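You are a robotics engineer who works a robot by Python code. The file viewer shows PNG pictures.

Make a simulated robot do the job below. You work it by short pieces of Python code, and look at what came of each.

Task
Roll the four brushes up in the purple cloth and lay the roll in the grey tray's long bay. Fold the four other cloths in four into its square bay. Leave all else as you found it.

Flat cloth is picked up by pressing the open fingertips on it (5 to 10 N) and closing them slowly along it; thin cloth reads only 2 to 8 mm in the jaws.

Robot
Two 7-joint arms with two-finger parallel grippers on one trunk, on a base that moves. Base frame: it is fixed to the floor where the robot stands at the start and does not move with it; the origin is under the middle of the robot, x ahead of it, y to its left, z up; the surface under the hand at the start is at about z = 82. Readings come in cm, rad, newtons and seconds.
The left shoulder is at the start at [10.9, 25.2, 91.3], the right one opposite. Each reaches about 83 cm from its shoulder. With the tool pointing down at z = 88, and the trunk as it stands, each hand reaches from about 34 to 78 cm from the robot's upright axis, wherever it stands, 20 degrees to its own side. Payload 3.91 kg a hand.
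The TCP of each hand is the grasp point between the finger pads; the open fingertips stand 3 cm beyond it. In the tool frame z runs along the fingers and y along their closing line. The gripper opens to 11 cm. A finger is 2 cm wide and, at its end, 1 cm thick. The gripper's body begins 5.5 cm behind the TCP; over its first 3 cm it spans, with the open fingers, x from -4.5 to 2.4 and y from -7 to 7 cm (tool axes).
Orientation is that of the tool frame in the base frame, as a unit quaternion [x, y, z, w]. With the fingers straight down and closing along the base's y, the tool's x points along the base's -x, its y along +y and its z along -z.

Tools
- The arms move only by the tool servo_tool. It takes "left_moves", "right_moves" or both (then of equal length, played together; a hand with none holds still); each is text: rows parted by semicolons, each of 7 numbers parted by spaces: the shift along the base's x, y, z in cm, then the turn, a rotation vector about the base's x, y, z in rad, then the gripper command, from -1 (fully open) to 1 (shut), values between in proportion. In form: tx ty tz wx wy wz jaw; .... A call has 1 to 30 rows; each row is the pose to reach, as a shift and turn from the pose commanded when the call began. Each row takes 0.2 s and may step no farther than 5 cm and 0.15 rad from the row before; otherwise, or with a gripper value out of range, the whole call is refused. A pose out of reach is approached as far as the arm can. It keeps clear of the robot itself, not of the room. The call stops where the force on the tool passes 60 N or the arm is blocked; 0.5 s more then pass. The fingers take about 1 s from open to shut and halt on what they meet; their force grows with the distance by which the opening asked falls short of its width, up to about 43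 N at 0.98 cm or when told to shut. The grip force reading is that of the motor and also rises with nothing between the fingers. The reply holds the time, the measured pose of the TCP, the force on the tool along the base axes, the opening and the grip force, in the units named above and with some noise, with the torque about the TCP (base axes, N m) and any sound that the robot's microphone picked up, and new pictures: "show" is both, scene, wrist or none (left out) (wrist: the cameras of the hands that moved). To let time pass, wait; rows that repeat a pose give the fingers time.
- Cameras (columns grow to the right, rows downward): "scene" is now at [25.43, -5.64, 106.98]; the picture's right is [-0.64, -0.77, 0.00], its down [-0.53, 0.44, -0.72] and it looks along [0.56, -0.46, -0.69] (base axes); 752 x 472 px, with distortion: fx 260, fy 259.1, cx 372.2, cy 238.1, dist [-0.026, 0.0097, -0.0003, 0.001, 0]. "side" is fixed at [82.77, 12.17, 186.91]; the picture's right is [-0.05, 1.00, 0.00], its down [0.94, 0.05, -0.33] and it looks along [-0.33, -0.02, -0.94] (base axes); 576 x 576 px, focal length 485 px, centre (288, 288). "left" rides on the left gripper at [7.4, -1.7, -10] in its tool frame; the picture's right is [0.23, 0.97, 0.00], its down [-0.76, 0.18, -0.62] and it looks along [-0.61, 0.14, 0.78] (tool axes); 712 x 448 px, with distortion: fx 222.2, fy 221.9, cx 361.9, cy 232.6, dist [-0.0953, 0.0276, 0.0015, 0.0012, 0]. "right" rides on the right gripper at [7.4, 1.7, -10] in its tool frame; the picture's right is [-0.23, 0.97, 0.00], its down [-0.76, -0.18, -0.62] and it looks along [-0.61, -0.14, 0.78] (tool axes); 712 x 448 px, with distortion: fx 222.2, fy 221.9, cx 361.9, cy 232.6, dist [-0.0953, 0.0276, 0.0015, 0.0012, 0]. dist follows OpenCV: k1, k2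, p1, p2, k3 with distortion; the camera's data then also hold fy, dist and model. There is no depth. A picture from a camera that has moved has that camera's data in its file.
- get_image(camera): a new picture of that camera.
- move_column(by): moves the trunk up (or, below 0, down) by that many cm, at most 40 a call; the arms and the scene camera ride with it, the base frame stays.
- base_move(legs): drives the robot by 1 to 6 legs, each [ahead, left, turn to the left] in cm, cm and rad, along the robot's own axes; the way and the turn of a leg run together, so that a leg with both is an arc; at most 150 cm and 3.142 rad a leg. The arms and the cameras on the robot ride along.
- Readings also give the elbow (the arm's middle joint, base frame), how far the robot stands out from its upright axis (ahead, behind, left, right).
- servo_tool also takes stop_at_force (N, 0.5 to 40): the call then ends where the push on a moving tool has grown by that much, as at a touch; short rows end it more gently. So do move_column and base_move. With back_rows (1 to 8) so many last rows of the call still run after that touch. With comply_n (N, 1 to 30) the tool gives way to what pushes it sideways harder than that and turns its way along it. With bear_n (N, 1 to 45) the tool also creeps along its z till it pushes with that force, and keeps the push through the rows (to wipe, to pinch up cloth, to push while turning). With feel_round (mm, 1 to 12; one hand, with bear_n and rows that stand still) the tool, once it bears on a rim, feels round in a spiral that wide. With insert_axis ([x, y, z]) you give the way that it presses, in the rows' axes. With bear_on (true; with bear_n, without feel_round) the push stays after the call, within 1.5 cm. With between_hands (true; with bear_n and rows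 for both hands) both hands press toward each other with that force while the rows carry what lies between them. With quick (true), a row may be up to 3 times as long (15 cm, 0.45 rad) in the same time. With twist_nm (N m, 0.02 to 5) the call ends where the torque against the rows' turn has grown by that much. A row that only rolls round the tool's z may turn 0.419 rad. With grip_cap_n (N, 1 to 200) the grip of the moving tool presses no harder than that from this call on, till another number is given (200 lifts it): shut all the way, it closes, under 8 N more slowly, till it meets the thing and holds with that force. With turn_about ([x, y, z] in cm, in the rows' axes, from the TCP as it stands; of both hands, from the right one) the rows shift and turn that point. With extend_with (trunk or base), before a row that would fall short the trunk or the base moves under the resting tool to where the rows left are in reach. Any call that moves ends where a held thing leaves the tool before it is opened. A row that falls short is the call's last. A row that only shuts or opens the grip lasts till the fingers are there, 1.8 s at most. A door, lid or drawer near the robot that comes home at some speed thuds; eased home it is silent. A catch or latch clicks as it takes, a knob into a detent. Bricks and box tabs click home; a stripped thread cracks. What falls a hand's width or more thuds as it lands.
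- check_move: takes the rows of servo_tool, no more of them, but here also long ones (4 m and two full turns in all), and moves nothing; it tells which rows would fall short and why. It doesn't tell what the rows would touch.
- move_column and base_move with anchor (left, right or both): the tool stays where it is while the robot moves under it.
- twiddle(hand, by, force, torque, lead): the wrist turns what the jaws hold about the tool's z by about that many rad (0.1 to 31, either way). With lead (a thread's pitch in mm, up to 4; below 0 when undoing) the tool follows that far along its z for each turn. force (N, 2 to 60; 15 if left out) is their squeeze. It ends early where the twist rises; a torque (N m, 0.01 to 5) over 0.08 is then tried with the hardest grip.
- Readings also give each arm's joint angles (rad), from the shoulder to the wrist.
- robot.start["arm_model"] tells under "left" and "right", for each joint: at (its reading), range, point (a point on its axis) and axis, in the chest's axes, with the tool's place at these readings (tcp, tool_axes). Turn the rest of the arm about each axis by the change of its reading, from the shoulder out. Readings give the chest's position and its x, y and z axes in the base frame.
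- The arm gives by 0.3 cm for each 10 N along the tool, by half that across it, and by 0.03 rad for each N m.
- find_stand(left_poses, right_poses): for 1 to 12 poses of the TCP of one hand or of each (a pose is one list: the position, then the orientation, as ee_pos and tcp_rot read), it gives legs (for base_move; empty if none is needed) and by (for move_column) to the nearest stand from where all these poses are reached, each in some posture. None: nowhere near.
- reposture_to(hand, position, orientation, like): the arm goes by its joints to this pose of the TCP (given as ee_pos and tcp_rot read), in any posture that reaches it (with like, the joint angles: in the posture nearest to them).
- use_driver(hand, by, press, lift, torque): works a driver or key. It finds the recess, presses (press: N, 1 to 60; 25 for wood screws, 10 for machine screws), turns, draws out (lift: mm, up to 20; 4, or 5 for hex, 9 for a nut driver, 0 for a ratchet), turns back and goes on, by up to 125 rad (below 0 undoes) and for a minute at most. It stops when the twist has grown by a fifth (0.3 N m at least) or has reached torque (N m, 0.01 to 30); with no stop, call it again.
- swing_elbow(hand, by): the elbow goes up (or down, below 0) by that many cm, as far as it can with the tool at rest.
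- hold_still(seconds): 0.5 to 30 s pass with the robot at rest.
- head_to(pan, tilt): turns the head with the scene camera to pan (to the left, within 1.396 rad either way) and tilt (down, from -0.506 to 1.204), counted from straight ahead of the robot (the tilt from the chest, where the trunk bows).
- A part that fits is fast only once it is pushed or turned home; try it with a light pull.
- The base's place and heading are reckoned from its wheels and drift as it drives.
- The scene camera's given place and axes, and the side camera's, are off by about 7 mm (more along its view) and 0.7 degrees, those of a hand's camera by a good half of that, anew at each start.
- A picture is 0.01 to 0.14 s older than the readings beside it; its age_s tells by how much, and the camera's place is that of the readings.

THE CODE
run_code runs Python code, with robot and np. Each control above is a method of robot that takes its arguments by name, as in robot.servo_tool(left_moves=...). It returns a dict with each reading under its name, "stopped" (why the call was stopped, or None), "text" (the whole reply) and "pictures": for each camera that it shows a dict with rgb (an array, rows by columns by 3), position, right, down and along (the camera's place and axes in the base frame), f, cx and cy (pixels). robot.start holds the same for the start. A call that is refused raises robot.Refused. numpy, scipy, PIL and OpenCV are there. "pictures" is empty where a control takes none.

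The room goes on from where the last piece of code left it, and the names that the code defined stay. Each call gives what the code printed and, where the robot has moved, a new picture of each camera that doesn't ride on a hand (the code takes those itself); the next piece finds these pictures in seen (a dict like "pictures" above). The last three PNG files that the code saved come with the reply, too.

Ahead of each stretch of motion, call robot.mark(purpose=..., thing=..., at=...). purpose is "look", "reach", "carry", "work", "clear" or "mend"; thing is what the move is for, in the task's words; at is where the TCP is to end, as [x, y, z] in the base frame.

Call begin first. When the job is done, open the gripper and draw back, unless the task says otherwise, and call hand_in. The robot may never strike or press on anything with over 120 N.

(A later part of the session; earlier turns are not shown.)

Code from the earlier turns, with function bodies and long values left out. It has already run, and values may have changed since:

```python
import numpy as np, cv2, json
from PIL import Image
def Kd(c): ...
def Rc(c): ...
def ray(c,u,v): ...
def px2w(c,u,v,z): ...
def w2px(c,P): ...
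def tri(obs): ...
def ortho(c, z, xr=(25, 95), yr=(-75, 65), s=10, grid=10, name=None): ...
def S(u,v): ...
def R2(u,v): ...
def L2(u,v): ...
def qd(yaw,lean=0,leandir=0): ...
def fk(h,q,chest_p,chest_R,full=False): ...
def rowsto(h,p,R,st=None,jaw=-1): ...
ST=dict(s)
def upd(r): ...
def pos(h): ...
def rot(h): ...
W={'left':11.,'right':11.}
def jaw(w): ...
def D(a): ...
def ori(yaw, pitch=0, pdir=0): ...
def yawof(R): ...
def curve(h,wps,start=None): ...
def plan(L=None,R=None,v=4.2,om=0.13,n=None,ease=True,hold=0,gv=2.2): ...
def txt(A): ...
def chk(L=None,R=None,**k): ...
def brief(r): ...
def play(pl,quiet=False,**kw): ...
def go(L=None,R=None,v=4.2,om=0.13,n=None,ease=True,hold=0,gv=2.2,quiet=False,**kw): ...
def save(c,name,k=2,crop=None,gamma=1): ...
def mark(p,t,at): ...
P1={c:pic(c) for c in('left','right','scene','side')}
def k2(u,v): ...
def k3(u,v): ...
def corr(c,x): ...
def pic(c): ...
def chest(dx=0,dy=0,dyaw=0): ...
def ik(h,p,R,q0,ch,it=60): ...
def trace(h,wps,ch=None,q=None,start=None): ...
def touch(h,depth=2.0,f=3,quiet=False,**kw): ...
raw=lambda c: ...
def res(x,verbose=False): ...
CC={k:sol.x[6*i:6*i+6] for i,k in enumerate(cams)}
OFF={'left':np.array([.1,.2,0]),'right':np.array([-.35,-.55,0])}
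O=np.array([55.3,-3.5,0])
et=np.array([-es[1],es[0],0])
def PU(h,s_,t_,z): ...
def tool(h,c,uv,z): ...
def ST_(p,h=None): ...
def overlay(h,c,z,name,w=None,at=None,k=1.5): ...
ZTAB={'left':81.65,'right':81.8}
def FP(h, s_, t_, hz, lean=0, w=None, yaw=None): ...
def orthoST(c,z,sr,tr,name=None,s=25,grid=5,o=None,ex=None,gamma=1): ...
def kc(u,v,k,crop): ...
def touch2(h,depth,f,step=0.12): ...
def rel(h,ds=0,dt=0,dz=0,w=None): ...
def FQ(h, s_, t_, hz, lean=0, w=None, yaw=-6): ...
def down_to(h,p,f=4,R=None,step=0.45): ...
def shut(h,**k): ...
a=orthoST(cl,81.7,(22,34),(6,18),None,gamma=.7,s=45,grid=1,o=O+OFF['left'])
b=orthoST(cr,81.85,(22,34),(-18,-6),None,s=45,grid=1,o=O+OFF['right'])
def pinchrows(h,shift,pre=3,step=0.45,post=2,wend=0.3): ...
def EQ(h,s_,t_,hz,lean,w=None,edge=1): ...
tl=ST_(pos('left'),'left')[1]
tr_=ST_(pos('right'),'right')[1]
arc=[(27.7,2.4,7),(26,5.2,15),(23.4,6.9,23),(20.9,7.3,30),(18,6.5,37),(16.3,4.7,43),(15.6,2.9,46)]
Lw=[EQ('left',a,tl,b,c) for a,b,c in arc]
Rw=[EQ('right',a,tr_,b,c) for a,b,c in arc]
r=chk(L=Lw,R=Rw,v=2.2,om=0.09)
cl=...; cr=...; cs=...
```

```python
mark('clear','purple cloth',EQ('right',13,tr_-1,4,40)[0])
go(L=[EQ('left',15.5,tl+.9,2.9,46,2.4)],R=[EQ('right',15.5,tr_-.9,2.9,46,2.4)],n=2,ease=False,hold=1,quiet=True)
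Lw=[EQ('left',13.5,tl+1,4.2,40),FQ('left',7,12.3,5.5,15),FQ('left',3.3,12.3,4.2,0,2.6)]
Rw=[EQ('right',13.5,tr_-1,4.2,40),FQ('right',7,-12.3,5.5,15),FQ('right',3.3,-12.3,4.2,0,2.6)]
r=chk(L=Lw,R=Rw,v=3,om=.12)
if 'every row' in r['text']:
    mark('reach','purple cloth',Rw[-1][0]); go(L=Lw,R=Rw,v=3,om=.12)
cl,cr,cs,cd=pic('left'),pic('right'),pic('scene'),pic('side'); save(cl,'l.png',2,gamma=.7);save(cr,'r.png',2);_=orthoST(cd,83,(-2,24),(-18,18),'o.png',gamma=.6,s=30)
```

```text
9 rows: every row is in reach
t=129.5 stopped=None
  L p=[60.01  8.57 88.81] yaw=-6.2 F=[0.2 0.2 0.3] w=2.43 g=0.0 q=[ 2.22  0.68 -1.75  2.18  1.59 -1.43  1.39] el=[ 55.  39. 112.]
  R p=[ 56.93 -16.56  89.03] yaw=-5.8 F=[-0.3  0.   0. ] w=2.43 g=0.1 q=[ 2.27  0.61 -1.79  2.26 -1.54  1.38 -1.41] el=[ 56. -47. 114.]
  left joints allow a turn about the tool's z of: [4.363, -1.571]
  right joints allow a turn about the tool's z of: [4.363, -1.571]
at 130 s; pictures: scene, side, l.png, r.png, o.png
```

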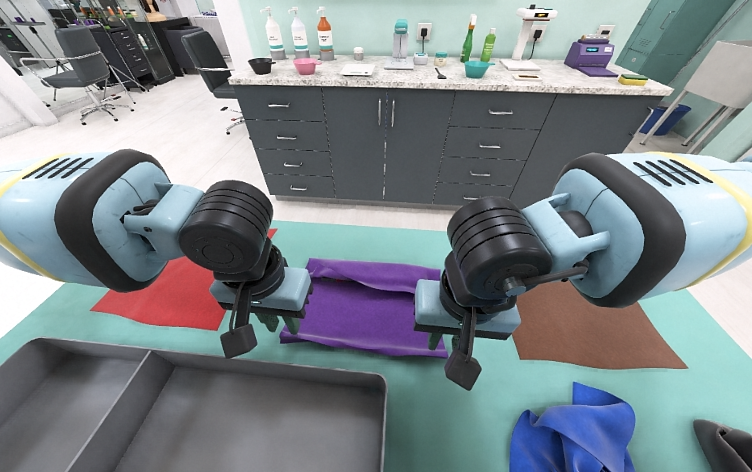

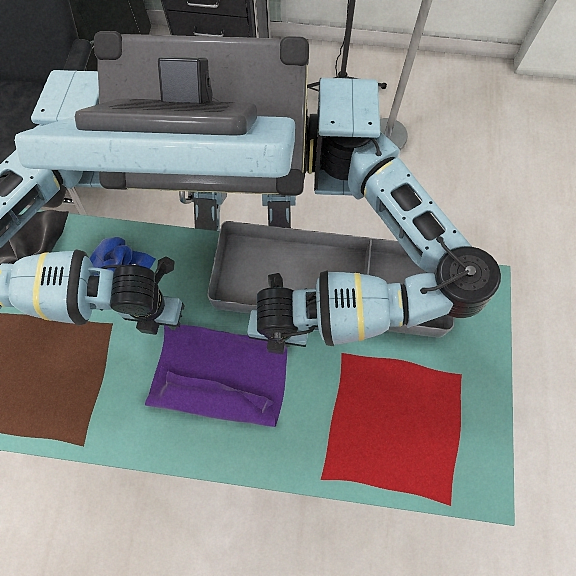

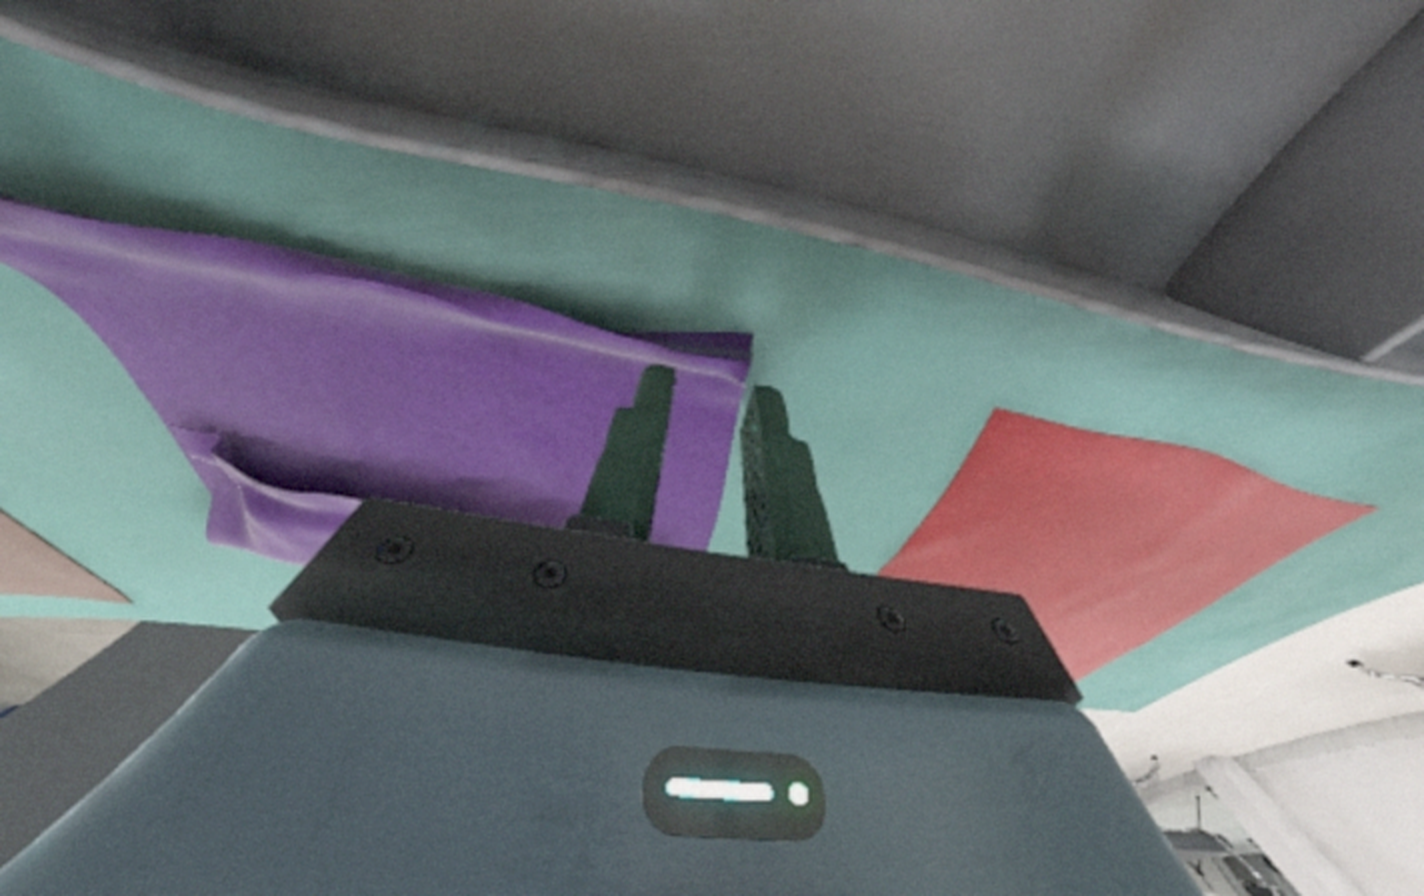

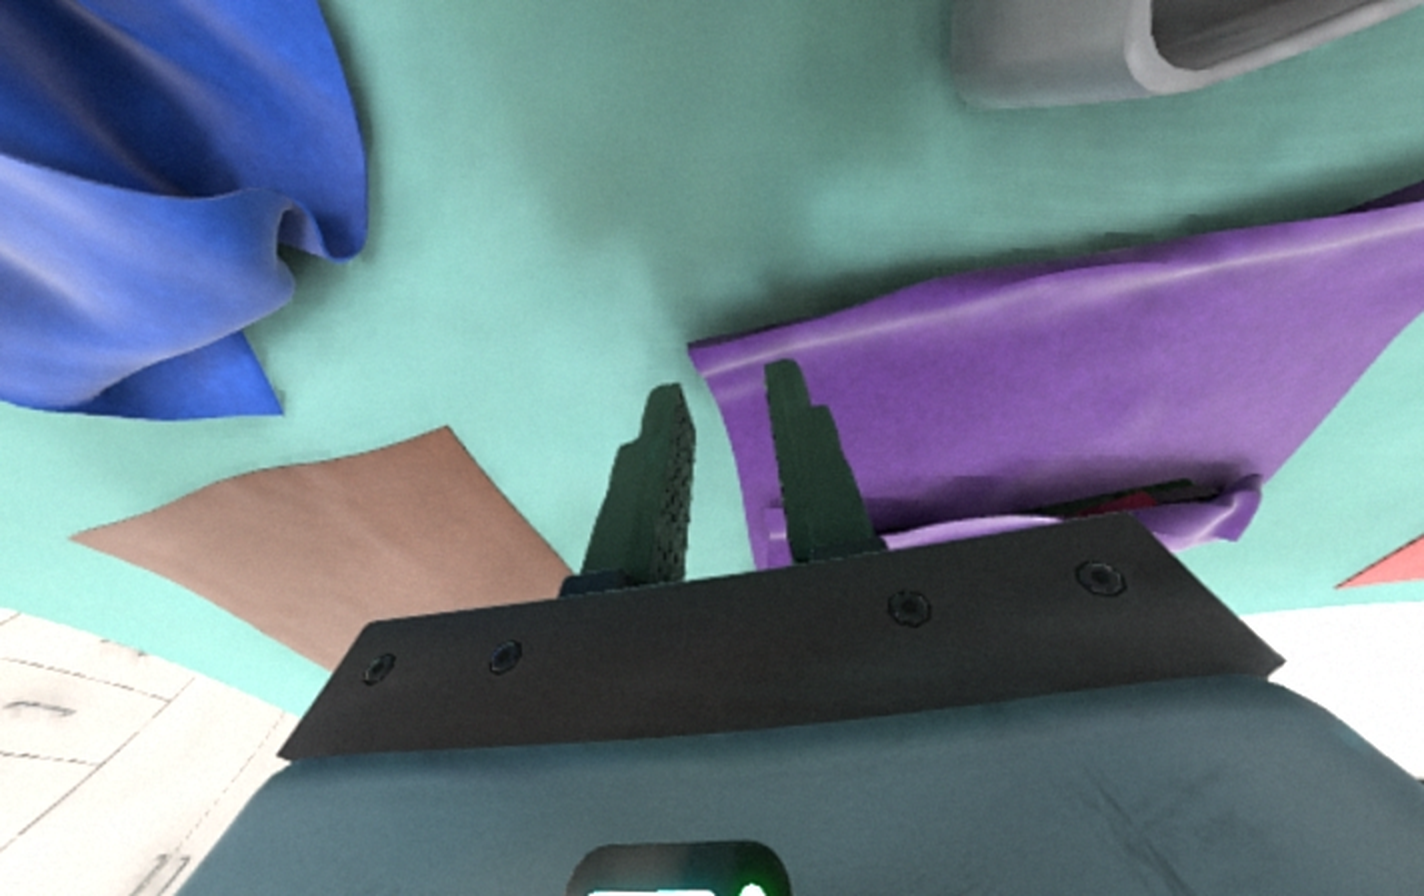

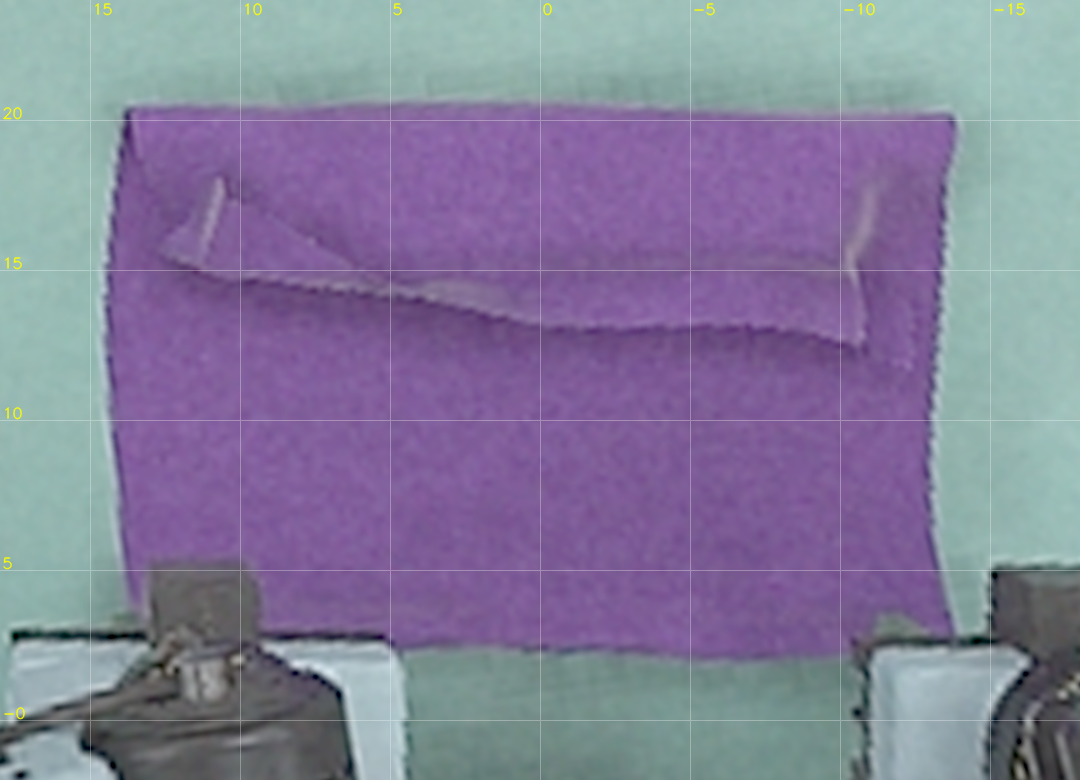

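```python
a=orthoST(cl,81.9,(-3,9),(6,18),None,gamma=.7,s=45,grid=1,o=O+OFF['left']);b=orthoST(cr,82.1,(-3,9),(-18,-6),None,s=45,grid=1,o=O+OFF['right']);Image.fromarray(np.hstack([a,b])).save('o2.png')
mark('reach','purple cloth',FQ('right',2,-12,0.1)[0])
go(L=[FQ('left',2.1,12.1,2.2,0,2.4),FQ('left',2.0,12.1,.5,0,2.4)],R=[FQ('right',2.1,-12.0,2.2,0,2.4),FQ('right',2.0,-12.0,.5,0,2.4)],v=1.5,quiet=True)
cl,cr=pic('left'),pic('right'); Image.fromarray(np.hstack([cl['rgb'][110:290,250:470],cr['rgb'][110:290,250:470]])).resize((1320,540),Image.LANCZOS).save('a.png')
mark('work','purple cloth',FQ('right',2,-11,0.1)[0])
r=play({'left':pinchrows('left',-1.0*et),'right':pinchrows('right',1.0*et)},bear_n=7)
cl,cr=pic('left'),pic('right'); Image.fromarray(np.hstack([cl['rgb'][110:290,250:470],cr['rgb'][110:290,250:470]])).resize((1320,540),Image.LANCZOS).save('b.png')
```

```text
t=133.3 stopped=None
  L p=[58.52  7.49 84.89] yaw=-5.6 F=[0.8 0.2 6.9] w=0.08 g=42.9 q=[ 2.13  0.64 -1.8   2.21  1.46 -1.39  1.48] el=[ 56.  38. 110.]
  R p=[ 55.78 -15.25  84.97] yaw=-5.7 F=[-0.6 -1.2  7.5] w=0.15 g=26.6 q=[ 2.19  0.55 -1.86  2.26 -1.67  1.34 -1.32] el=[ 57. -45. 111.]
  left_mean force: [0.48, 0.9, 6.99]
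  right_mean force: [-0.51, -0.96, 7.05]
  left joints allow a turn about the tool's z of: [4.363, -1.571]
  right joints allow a turn about the tool's z of: [4.363, -1.571]
at 133 s; pictures: scene, side, o2.png, a.png, b.png
```

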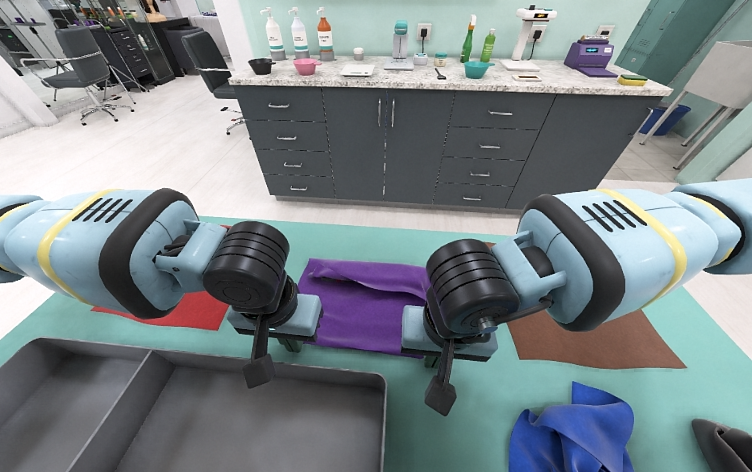

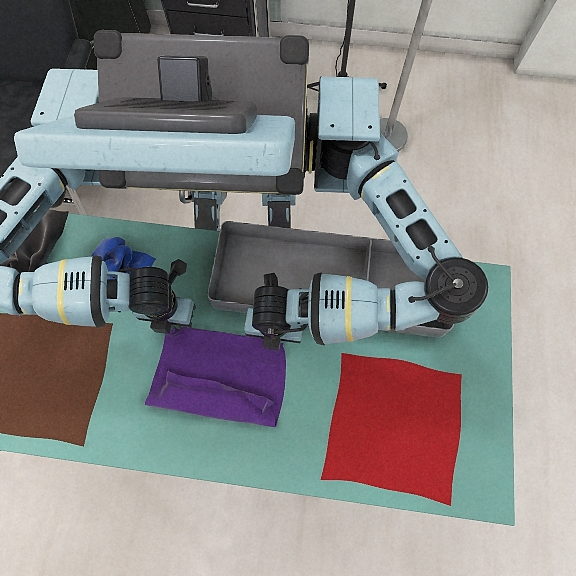

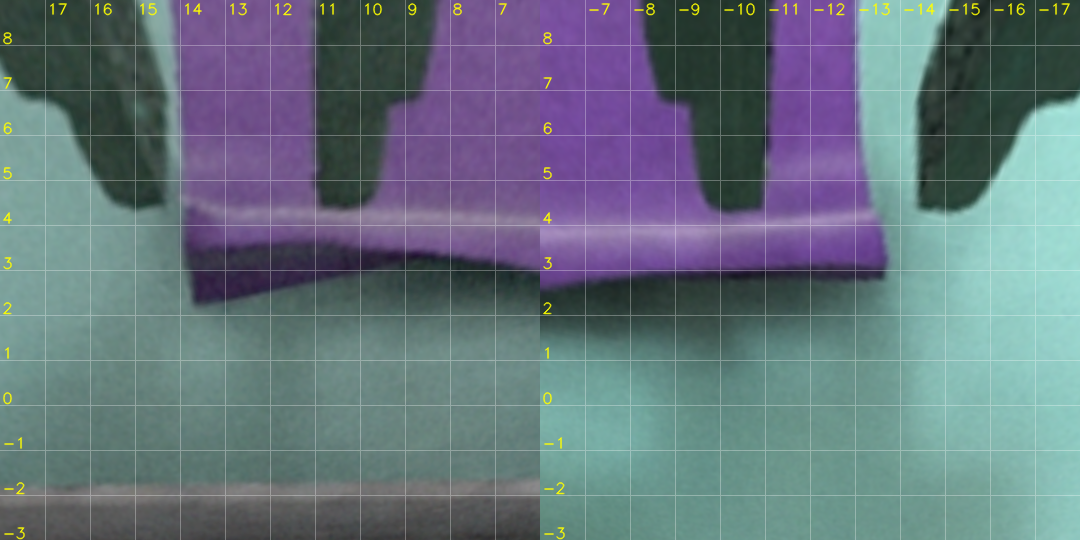

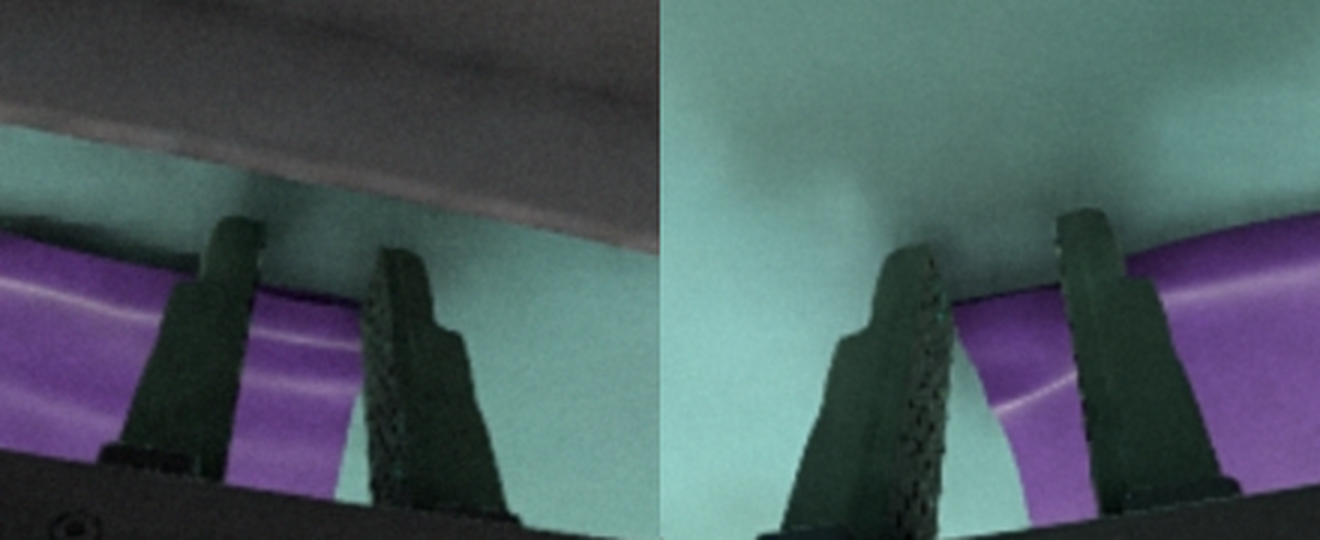

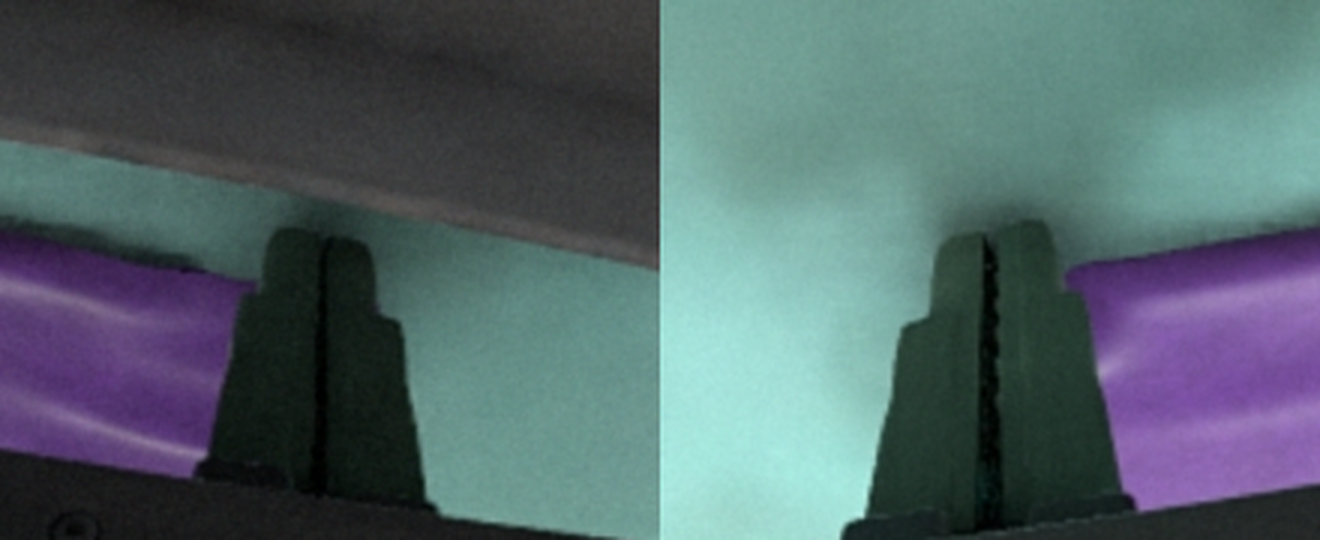

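```python
tl=ST_(pos('left'),'left')[1];tr_=ST_(pos('right'),'right')[1];print(tl,tr_)
mark('work','purple cloth',FQ('right',6,tr_,3.6)[0])
go(L=[FQ('left',3,tl,1.8),FQ('left',6,tl,3.6)],R=[FQ('right',3,tr_,1.8),FQ('right',6,tr_,3.6)],v=1.6)
cl,cr=pic('left'),pic('right'); Image.fromarray(np.hstack([cl['rgb'][70:290,200:470],cr['rgb'][70:290,250:520]])).resize((1620,660),Image.LANCZOS).save('b.png')
```

```text
11.057020056418748 -11.051886603612507
t=134.7 stopped=None
  L p=[62.6   7.11 88.  ] yaw=-6.1 F=[ 0.2 -0.1  0. ] w=0.04 g=43.0 q=[ 2.17  0.62 -1.73  2.07  1.57 -1.44  1.34] el=[ 56.  37. 111.]
  R p=[ 59.81 -15.64  88.16] yaw=-6.2 F=[-0.4  0.   0. ] w=0.15 g=26.0 q=[ 2.24  0.57 -1.8   2.15 -1.55  1.38 -1.47] el=[ 57. -46. 113.]
  left joints allow a turn about the tool's z of: [4.189, -1.571]
  right joints allow a turn about the tool's z of: [4.712, -1.396]
at 135 s; pictures: scene, side, b.png
```

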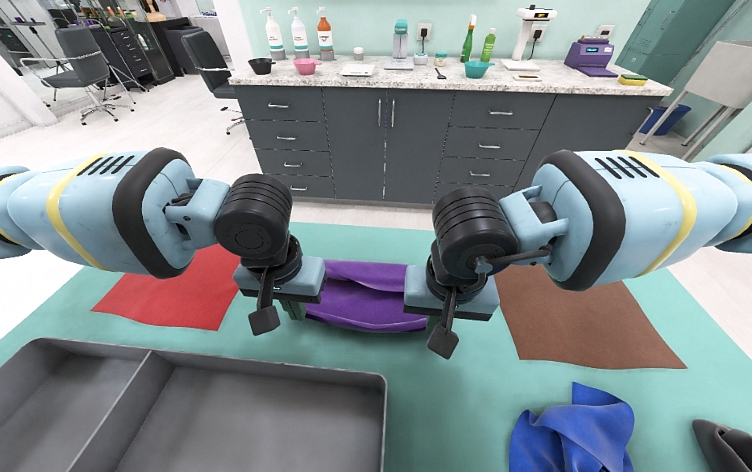

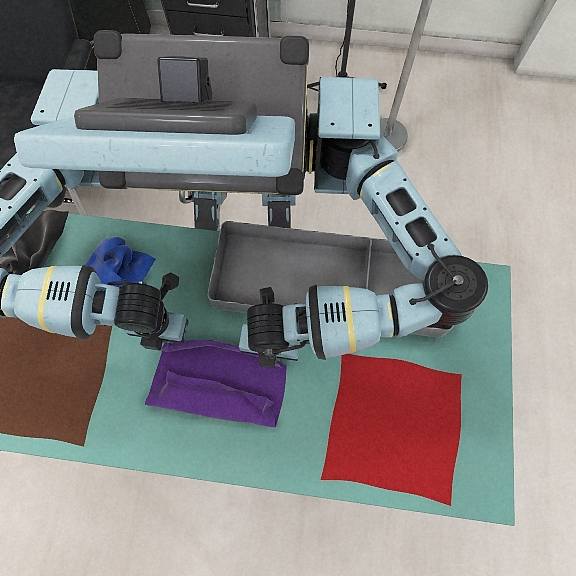

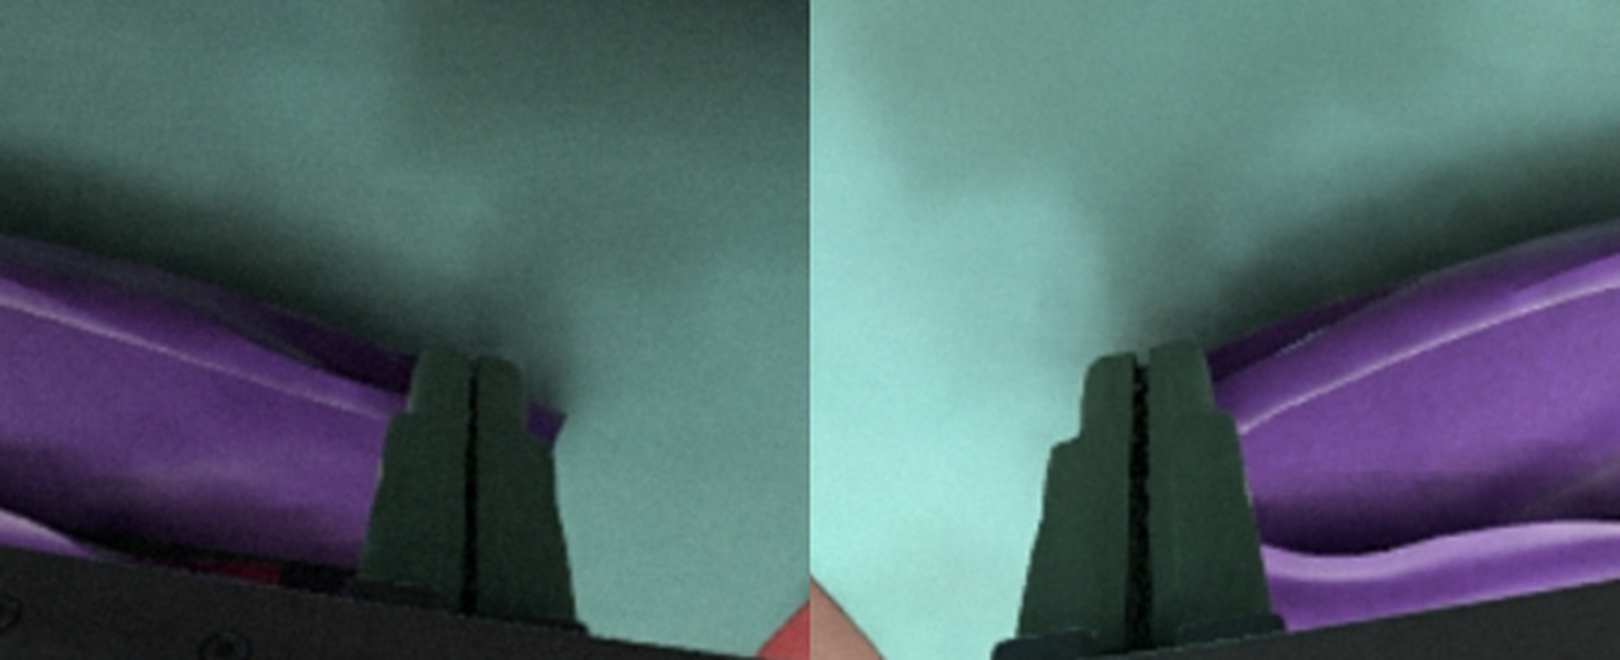

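```python
arc=[(10,5.6,0),(15,6.2,-4),(20,5.0,-8),(23,3.6,-10)]
Lw=[FQ('left',a,tl+.15,b,c) for a,b,c in arc];Rw=[FQ('right',a,tr_-.15,b,c) for a,b,c in arc]
r=chk(L=Lw+[FQ('left',25.5,tl,2,-8)],R=Rw+[FQ('right',25.5,tr_,2,-8)],v=2.4)
mark('work','purple cloth',Rw[-1][0]); go(L=Lw,R=Rw,v=2.4)
cl,cr,cs,cd=pic('left'),pic('right'),pic('scene'),pic('side'); save(cl,'l.png',1.5,gamma=.7);save(cs,'s.png',5,(260,190,500,350));_=orthoST(cd,83,(6,30),(-18,18),'o.png',gamma=.6,s=30)
```

```text
11 rows: every row is in reach
t=137.6 stopped=None
  L p=[79.9   5.47 88.18] yaw=-6.3 F=[0.3 0.3 0.5] w=0.04 g=43.1 q=[ 2.12  0.25 -1.7   1.07  1.76 -1.6   0.7 ] el=[ 60.  25. 110.]
  R p=[ 77.15 -17.65  88.33] yaw=-6.0 F=[-0.2  0.2 -0.1] w=0.15 g=26.6 q=[ 2.15  0.39 -1.74  1.3  -1.33  1.54 -2.15] el=[ 59. -40. 111.]
  left joints allow a turn about the tool's z of: [3.665, -2.269]
  right joints allow a turn about the tool's z of: [5.411, -0.873]
at 138 s; pictures: scene, side, l.png, s.png, o.png
```

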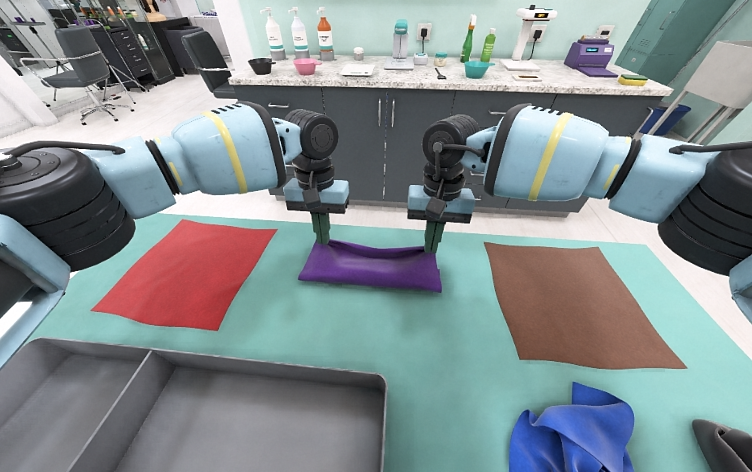

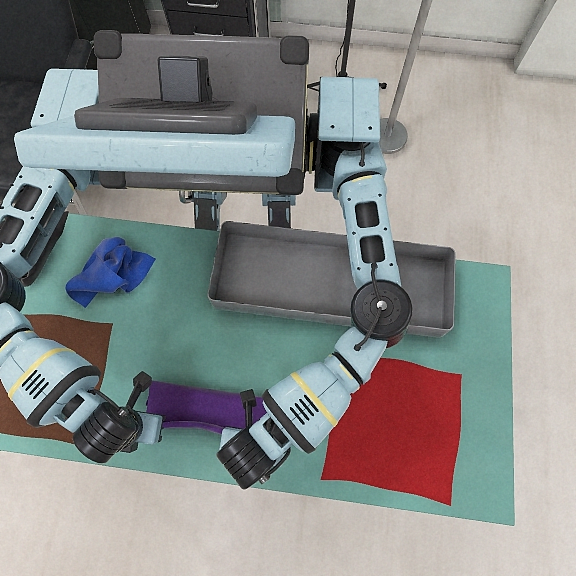

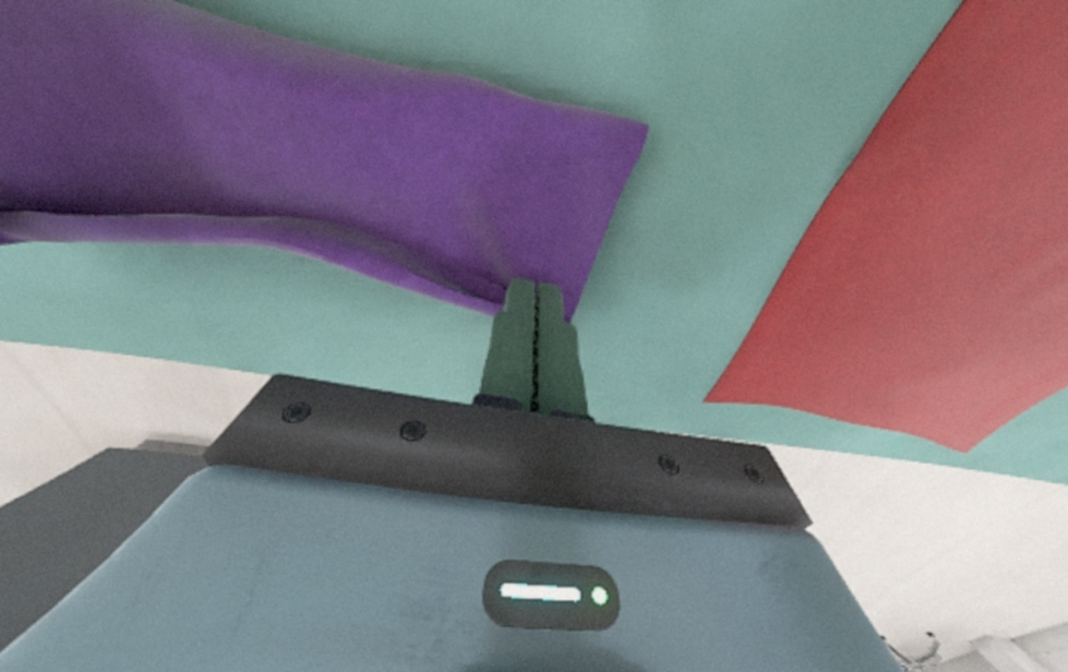

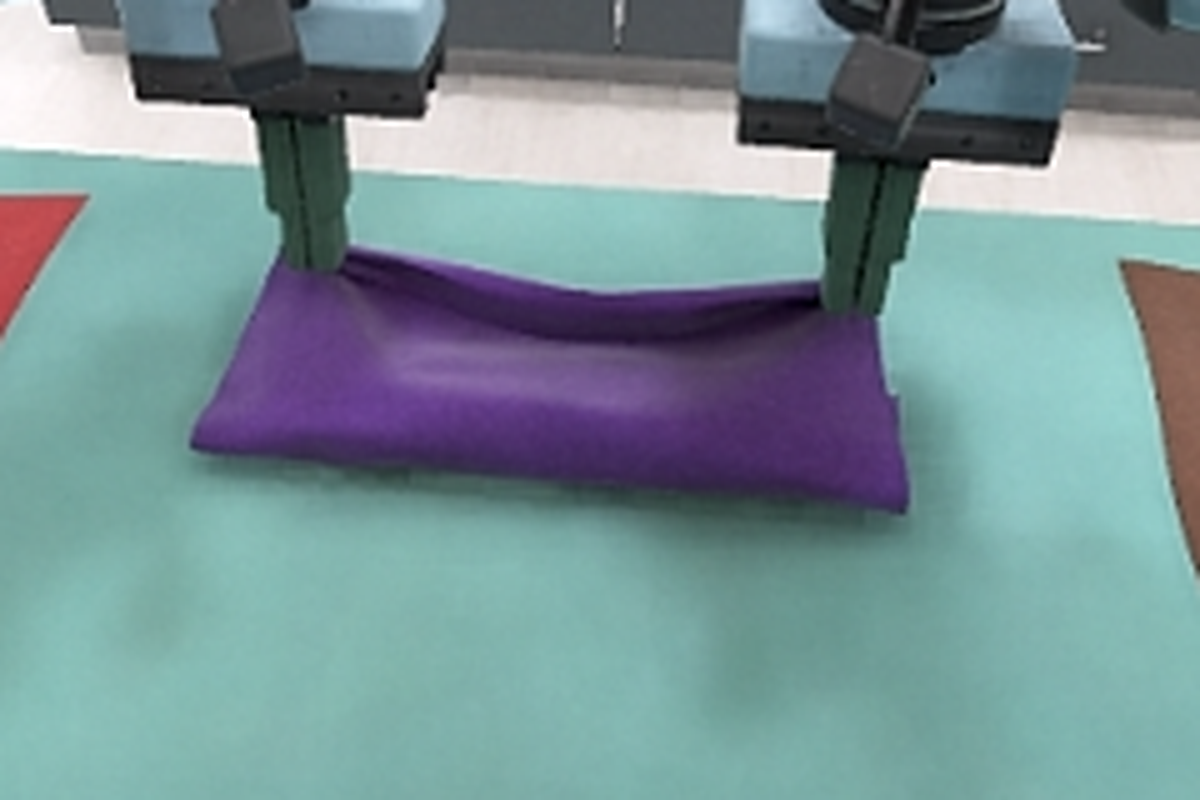

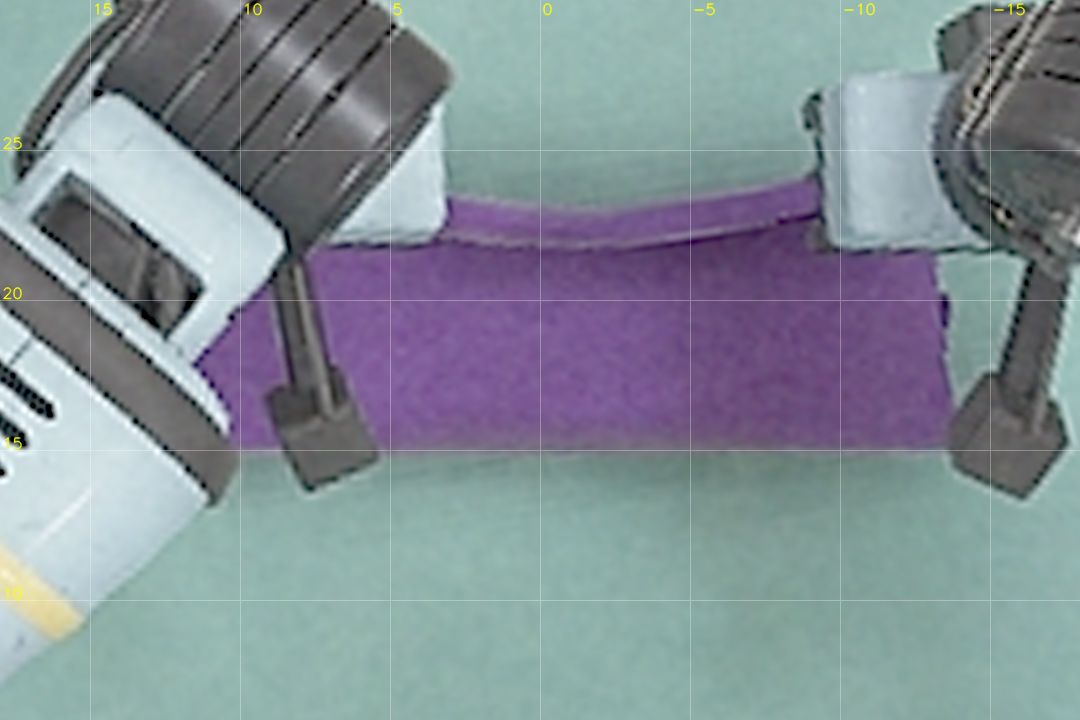

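```python
mark('work','purple cloth',FQ('right',23,tr_,1.5)[0])
go(L=[FQ('left',23.3,tl+.15,2.5,-14),FQ('left',23.0,tl+.15,1.5,-18)],R=[FQ('right',23.3,tr_-.15,2.5,-14),FQ('right',23.0,tr_-.15,1.5,-18)],v=1.2,om=.06,quiet=True)
mark('clear','purple cloth',FQ('right',24.5,tr_,4)[0])
go(L=[FQ('left',23.0,tl+1.1,1.5,-18,2.4)],R=[FQ('right',23.0,tr_-1.1,1.5,-18,2.4)],n=2,ease=False,hold=1,quiet=True)
Lw=[FQ('left',25.3,tl+1.1,2.0,-10),FQ('left',24,10.5,5.0,-3,4,-25),FP('left',18.2,7.2,5.5,0,7.6)]
Rw=[FQ('right',25.3,tr_-1.1,2.0,-10),FQ('right',24,-10.7,5.0,-3,4,-25),FP('right',18.2,-7.4,5.5,0,7.6)]
r=chk(L=Lw,R=Rw,v=3)
if 'every row' in r['text']:
    mark('reach','roll',Rw[-1][0]); go(L=Lw,R=Rw,v=3)
cl,cr,cs,cd=pic('left'),pic('right'),pic('scene'),pic('side'); save(cl,'l.png',2,gamma=.7);save(cs,'s.png',5,(260,190,500,350));save(cr,'r.png',2)
```

```text
15 rows: every row is in reach
t=143.1 stopped=None
  L p=[74.29  2.03 90.19] yaw=-96.3 F=[ 0.1  0.2 -0.4] w=7.64 g=0.1 q=[ 2.16  0.36 -1.67  1.52  1.64 -1.5  -0.52] el=[ 59.  29. 111.]
  R p=[ 72.33 -13.3   90.24] yaw=-96.3 F=[-0.1  0.1  0.1] w=7.68 g=0.1 q=[ 2.31  0.39 -1.86  1.63 -1.38  1.35 -0.27] el=[ 59. -40. 115.]
  left joints allow a turn about the tool's z of: [2.443, -3.491]
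  right joints allow a turn about the tool's z of: [3.491, -2.618]
at 143 s; pictures: scene, side, l.png, s.png, r.png
```

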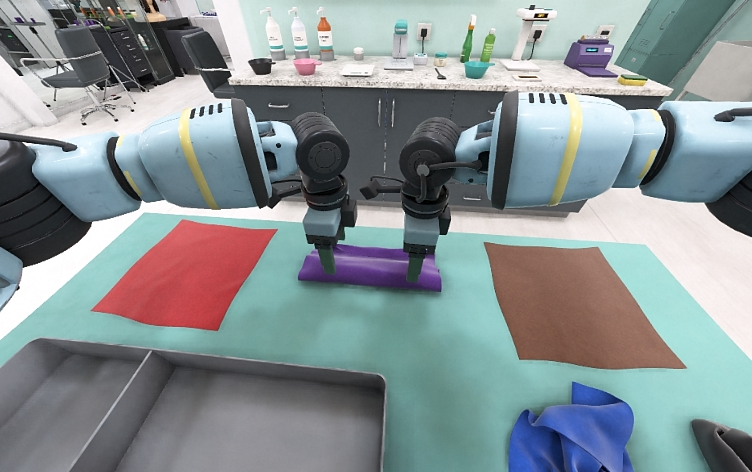

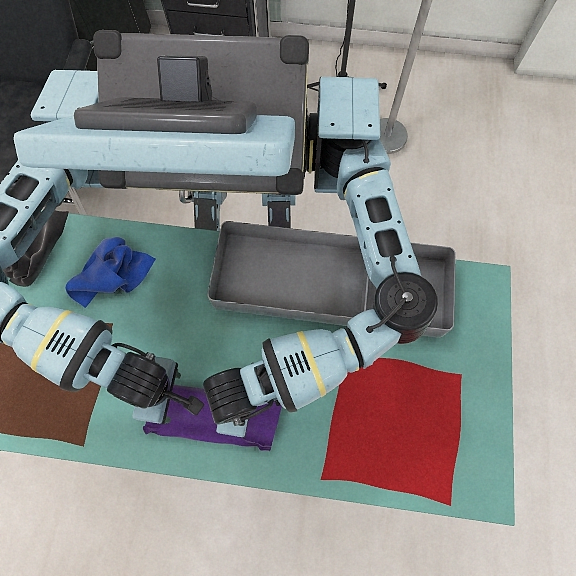

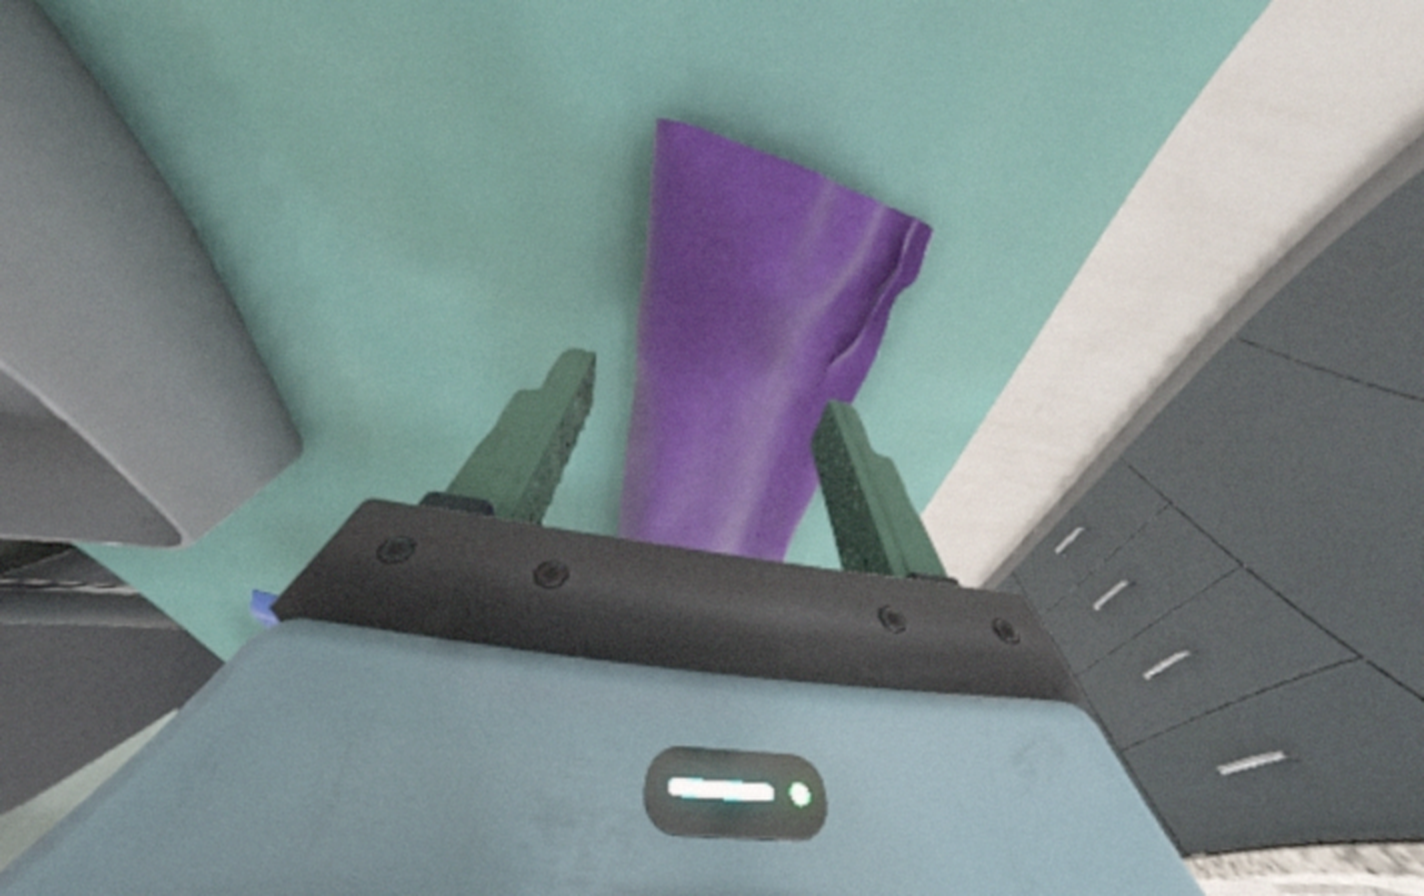

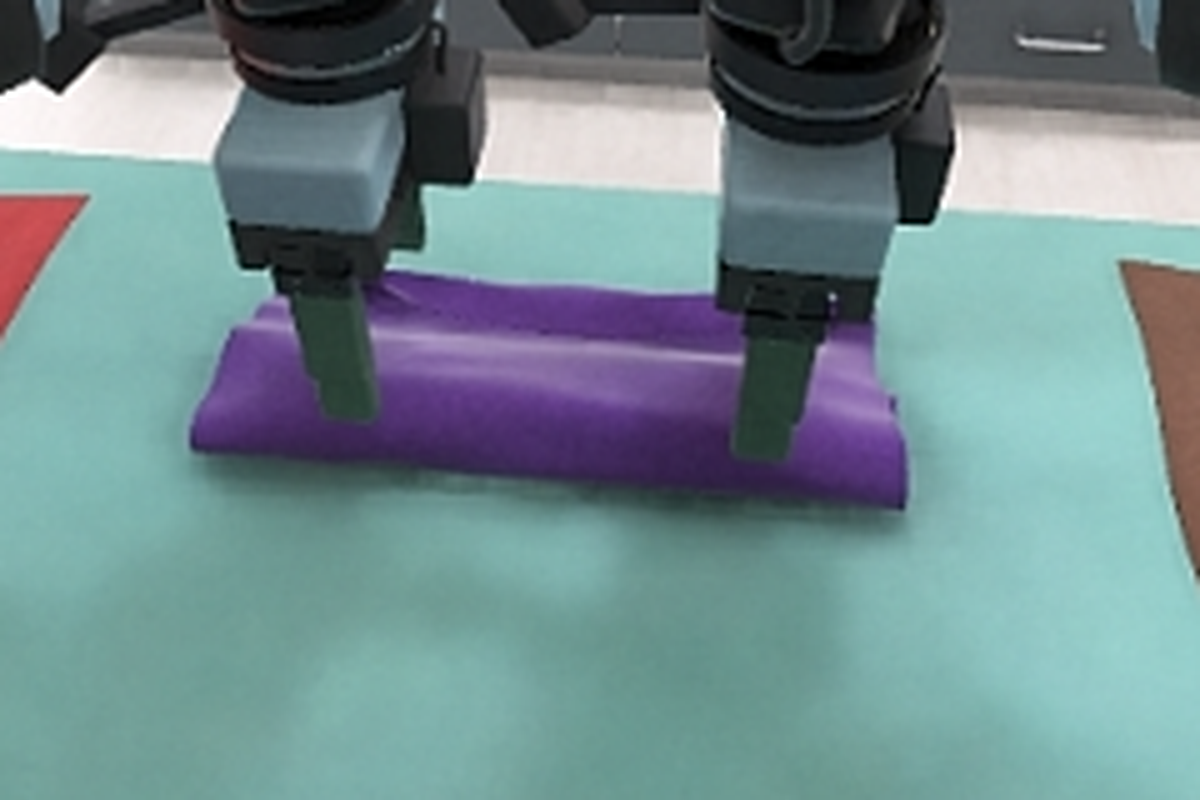

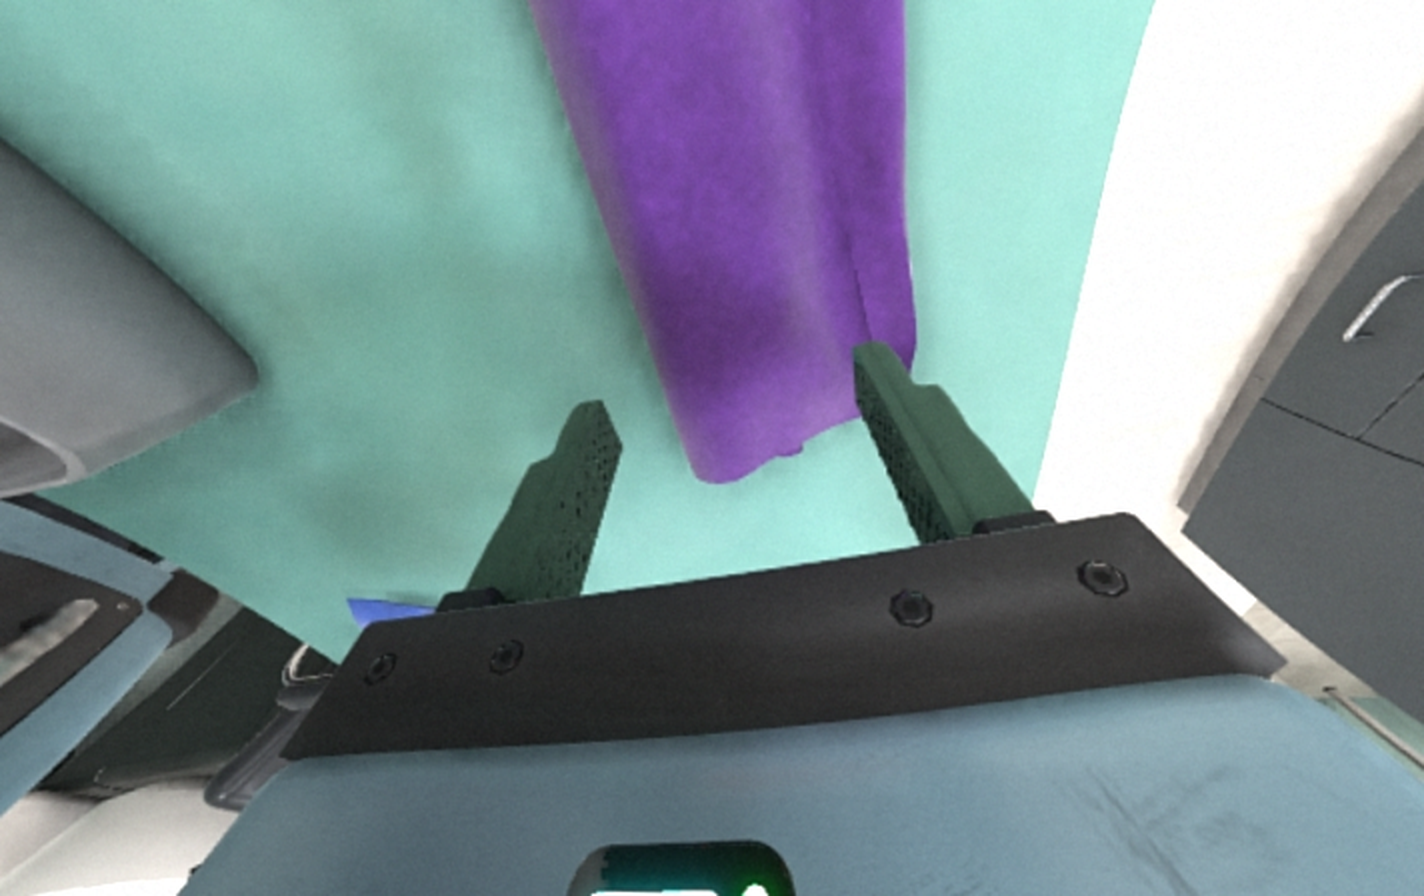

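```python
a=orthoST(cl,83.2,(11,28),(0,17),None,gamma=.7,s=35,grid=1,o=O+OFF['left']);b=orthoST(cr,83.3,(11,28),(-16,1),None,s=35,grid=1,o=O+OFF['right']);Image.fromarray(np.hstack([a,b])).save('o2.png')
_=orthoST(cd,83,(10,30),(-18,18),'o.png',gamma=.6,s=30)
_=orthoST(corr(P1['side'],CC['side']),88.6,(-26,2),(-8,56),'t.png',s=20,grid=2)
```

```text
at 143 s; pictures: o2.png, o.png, t.png
```

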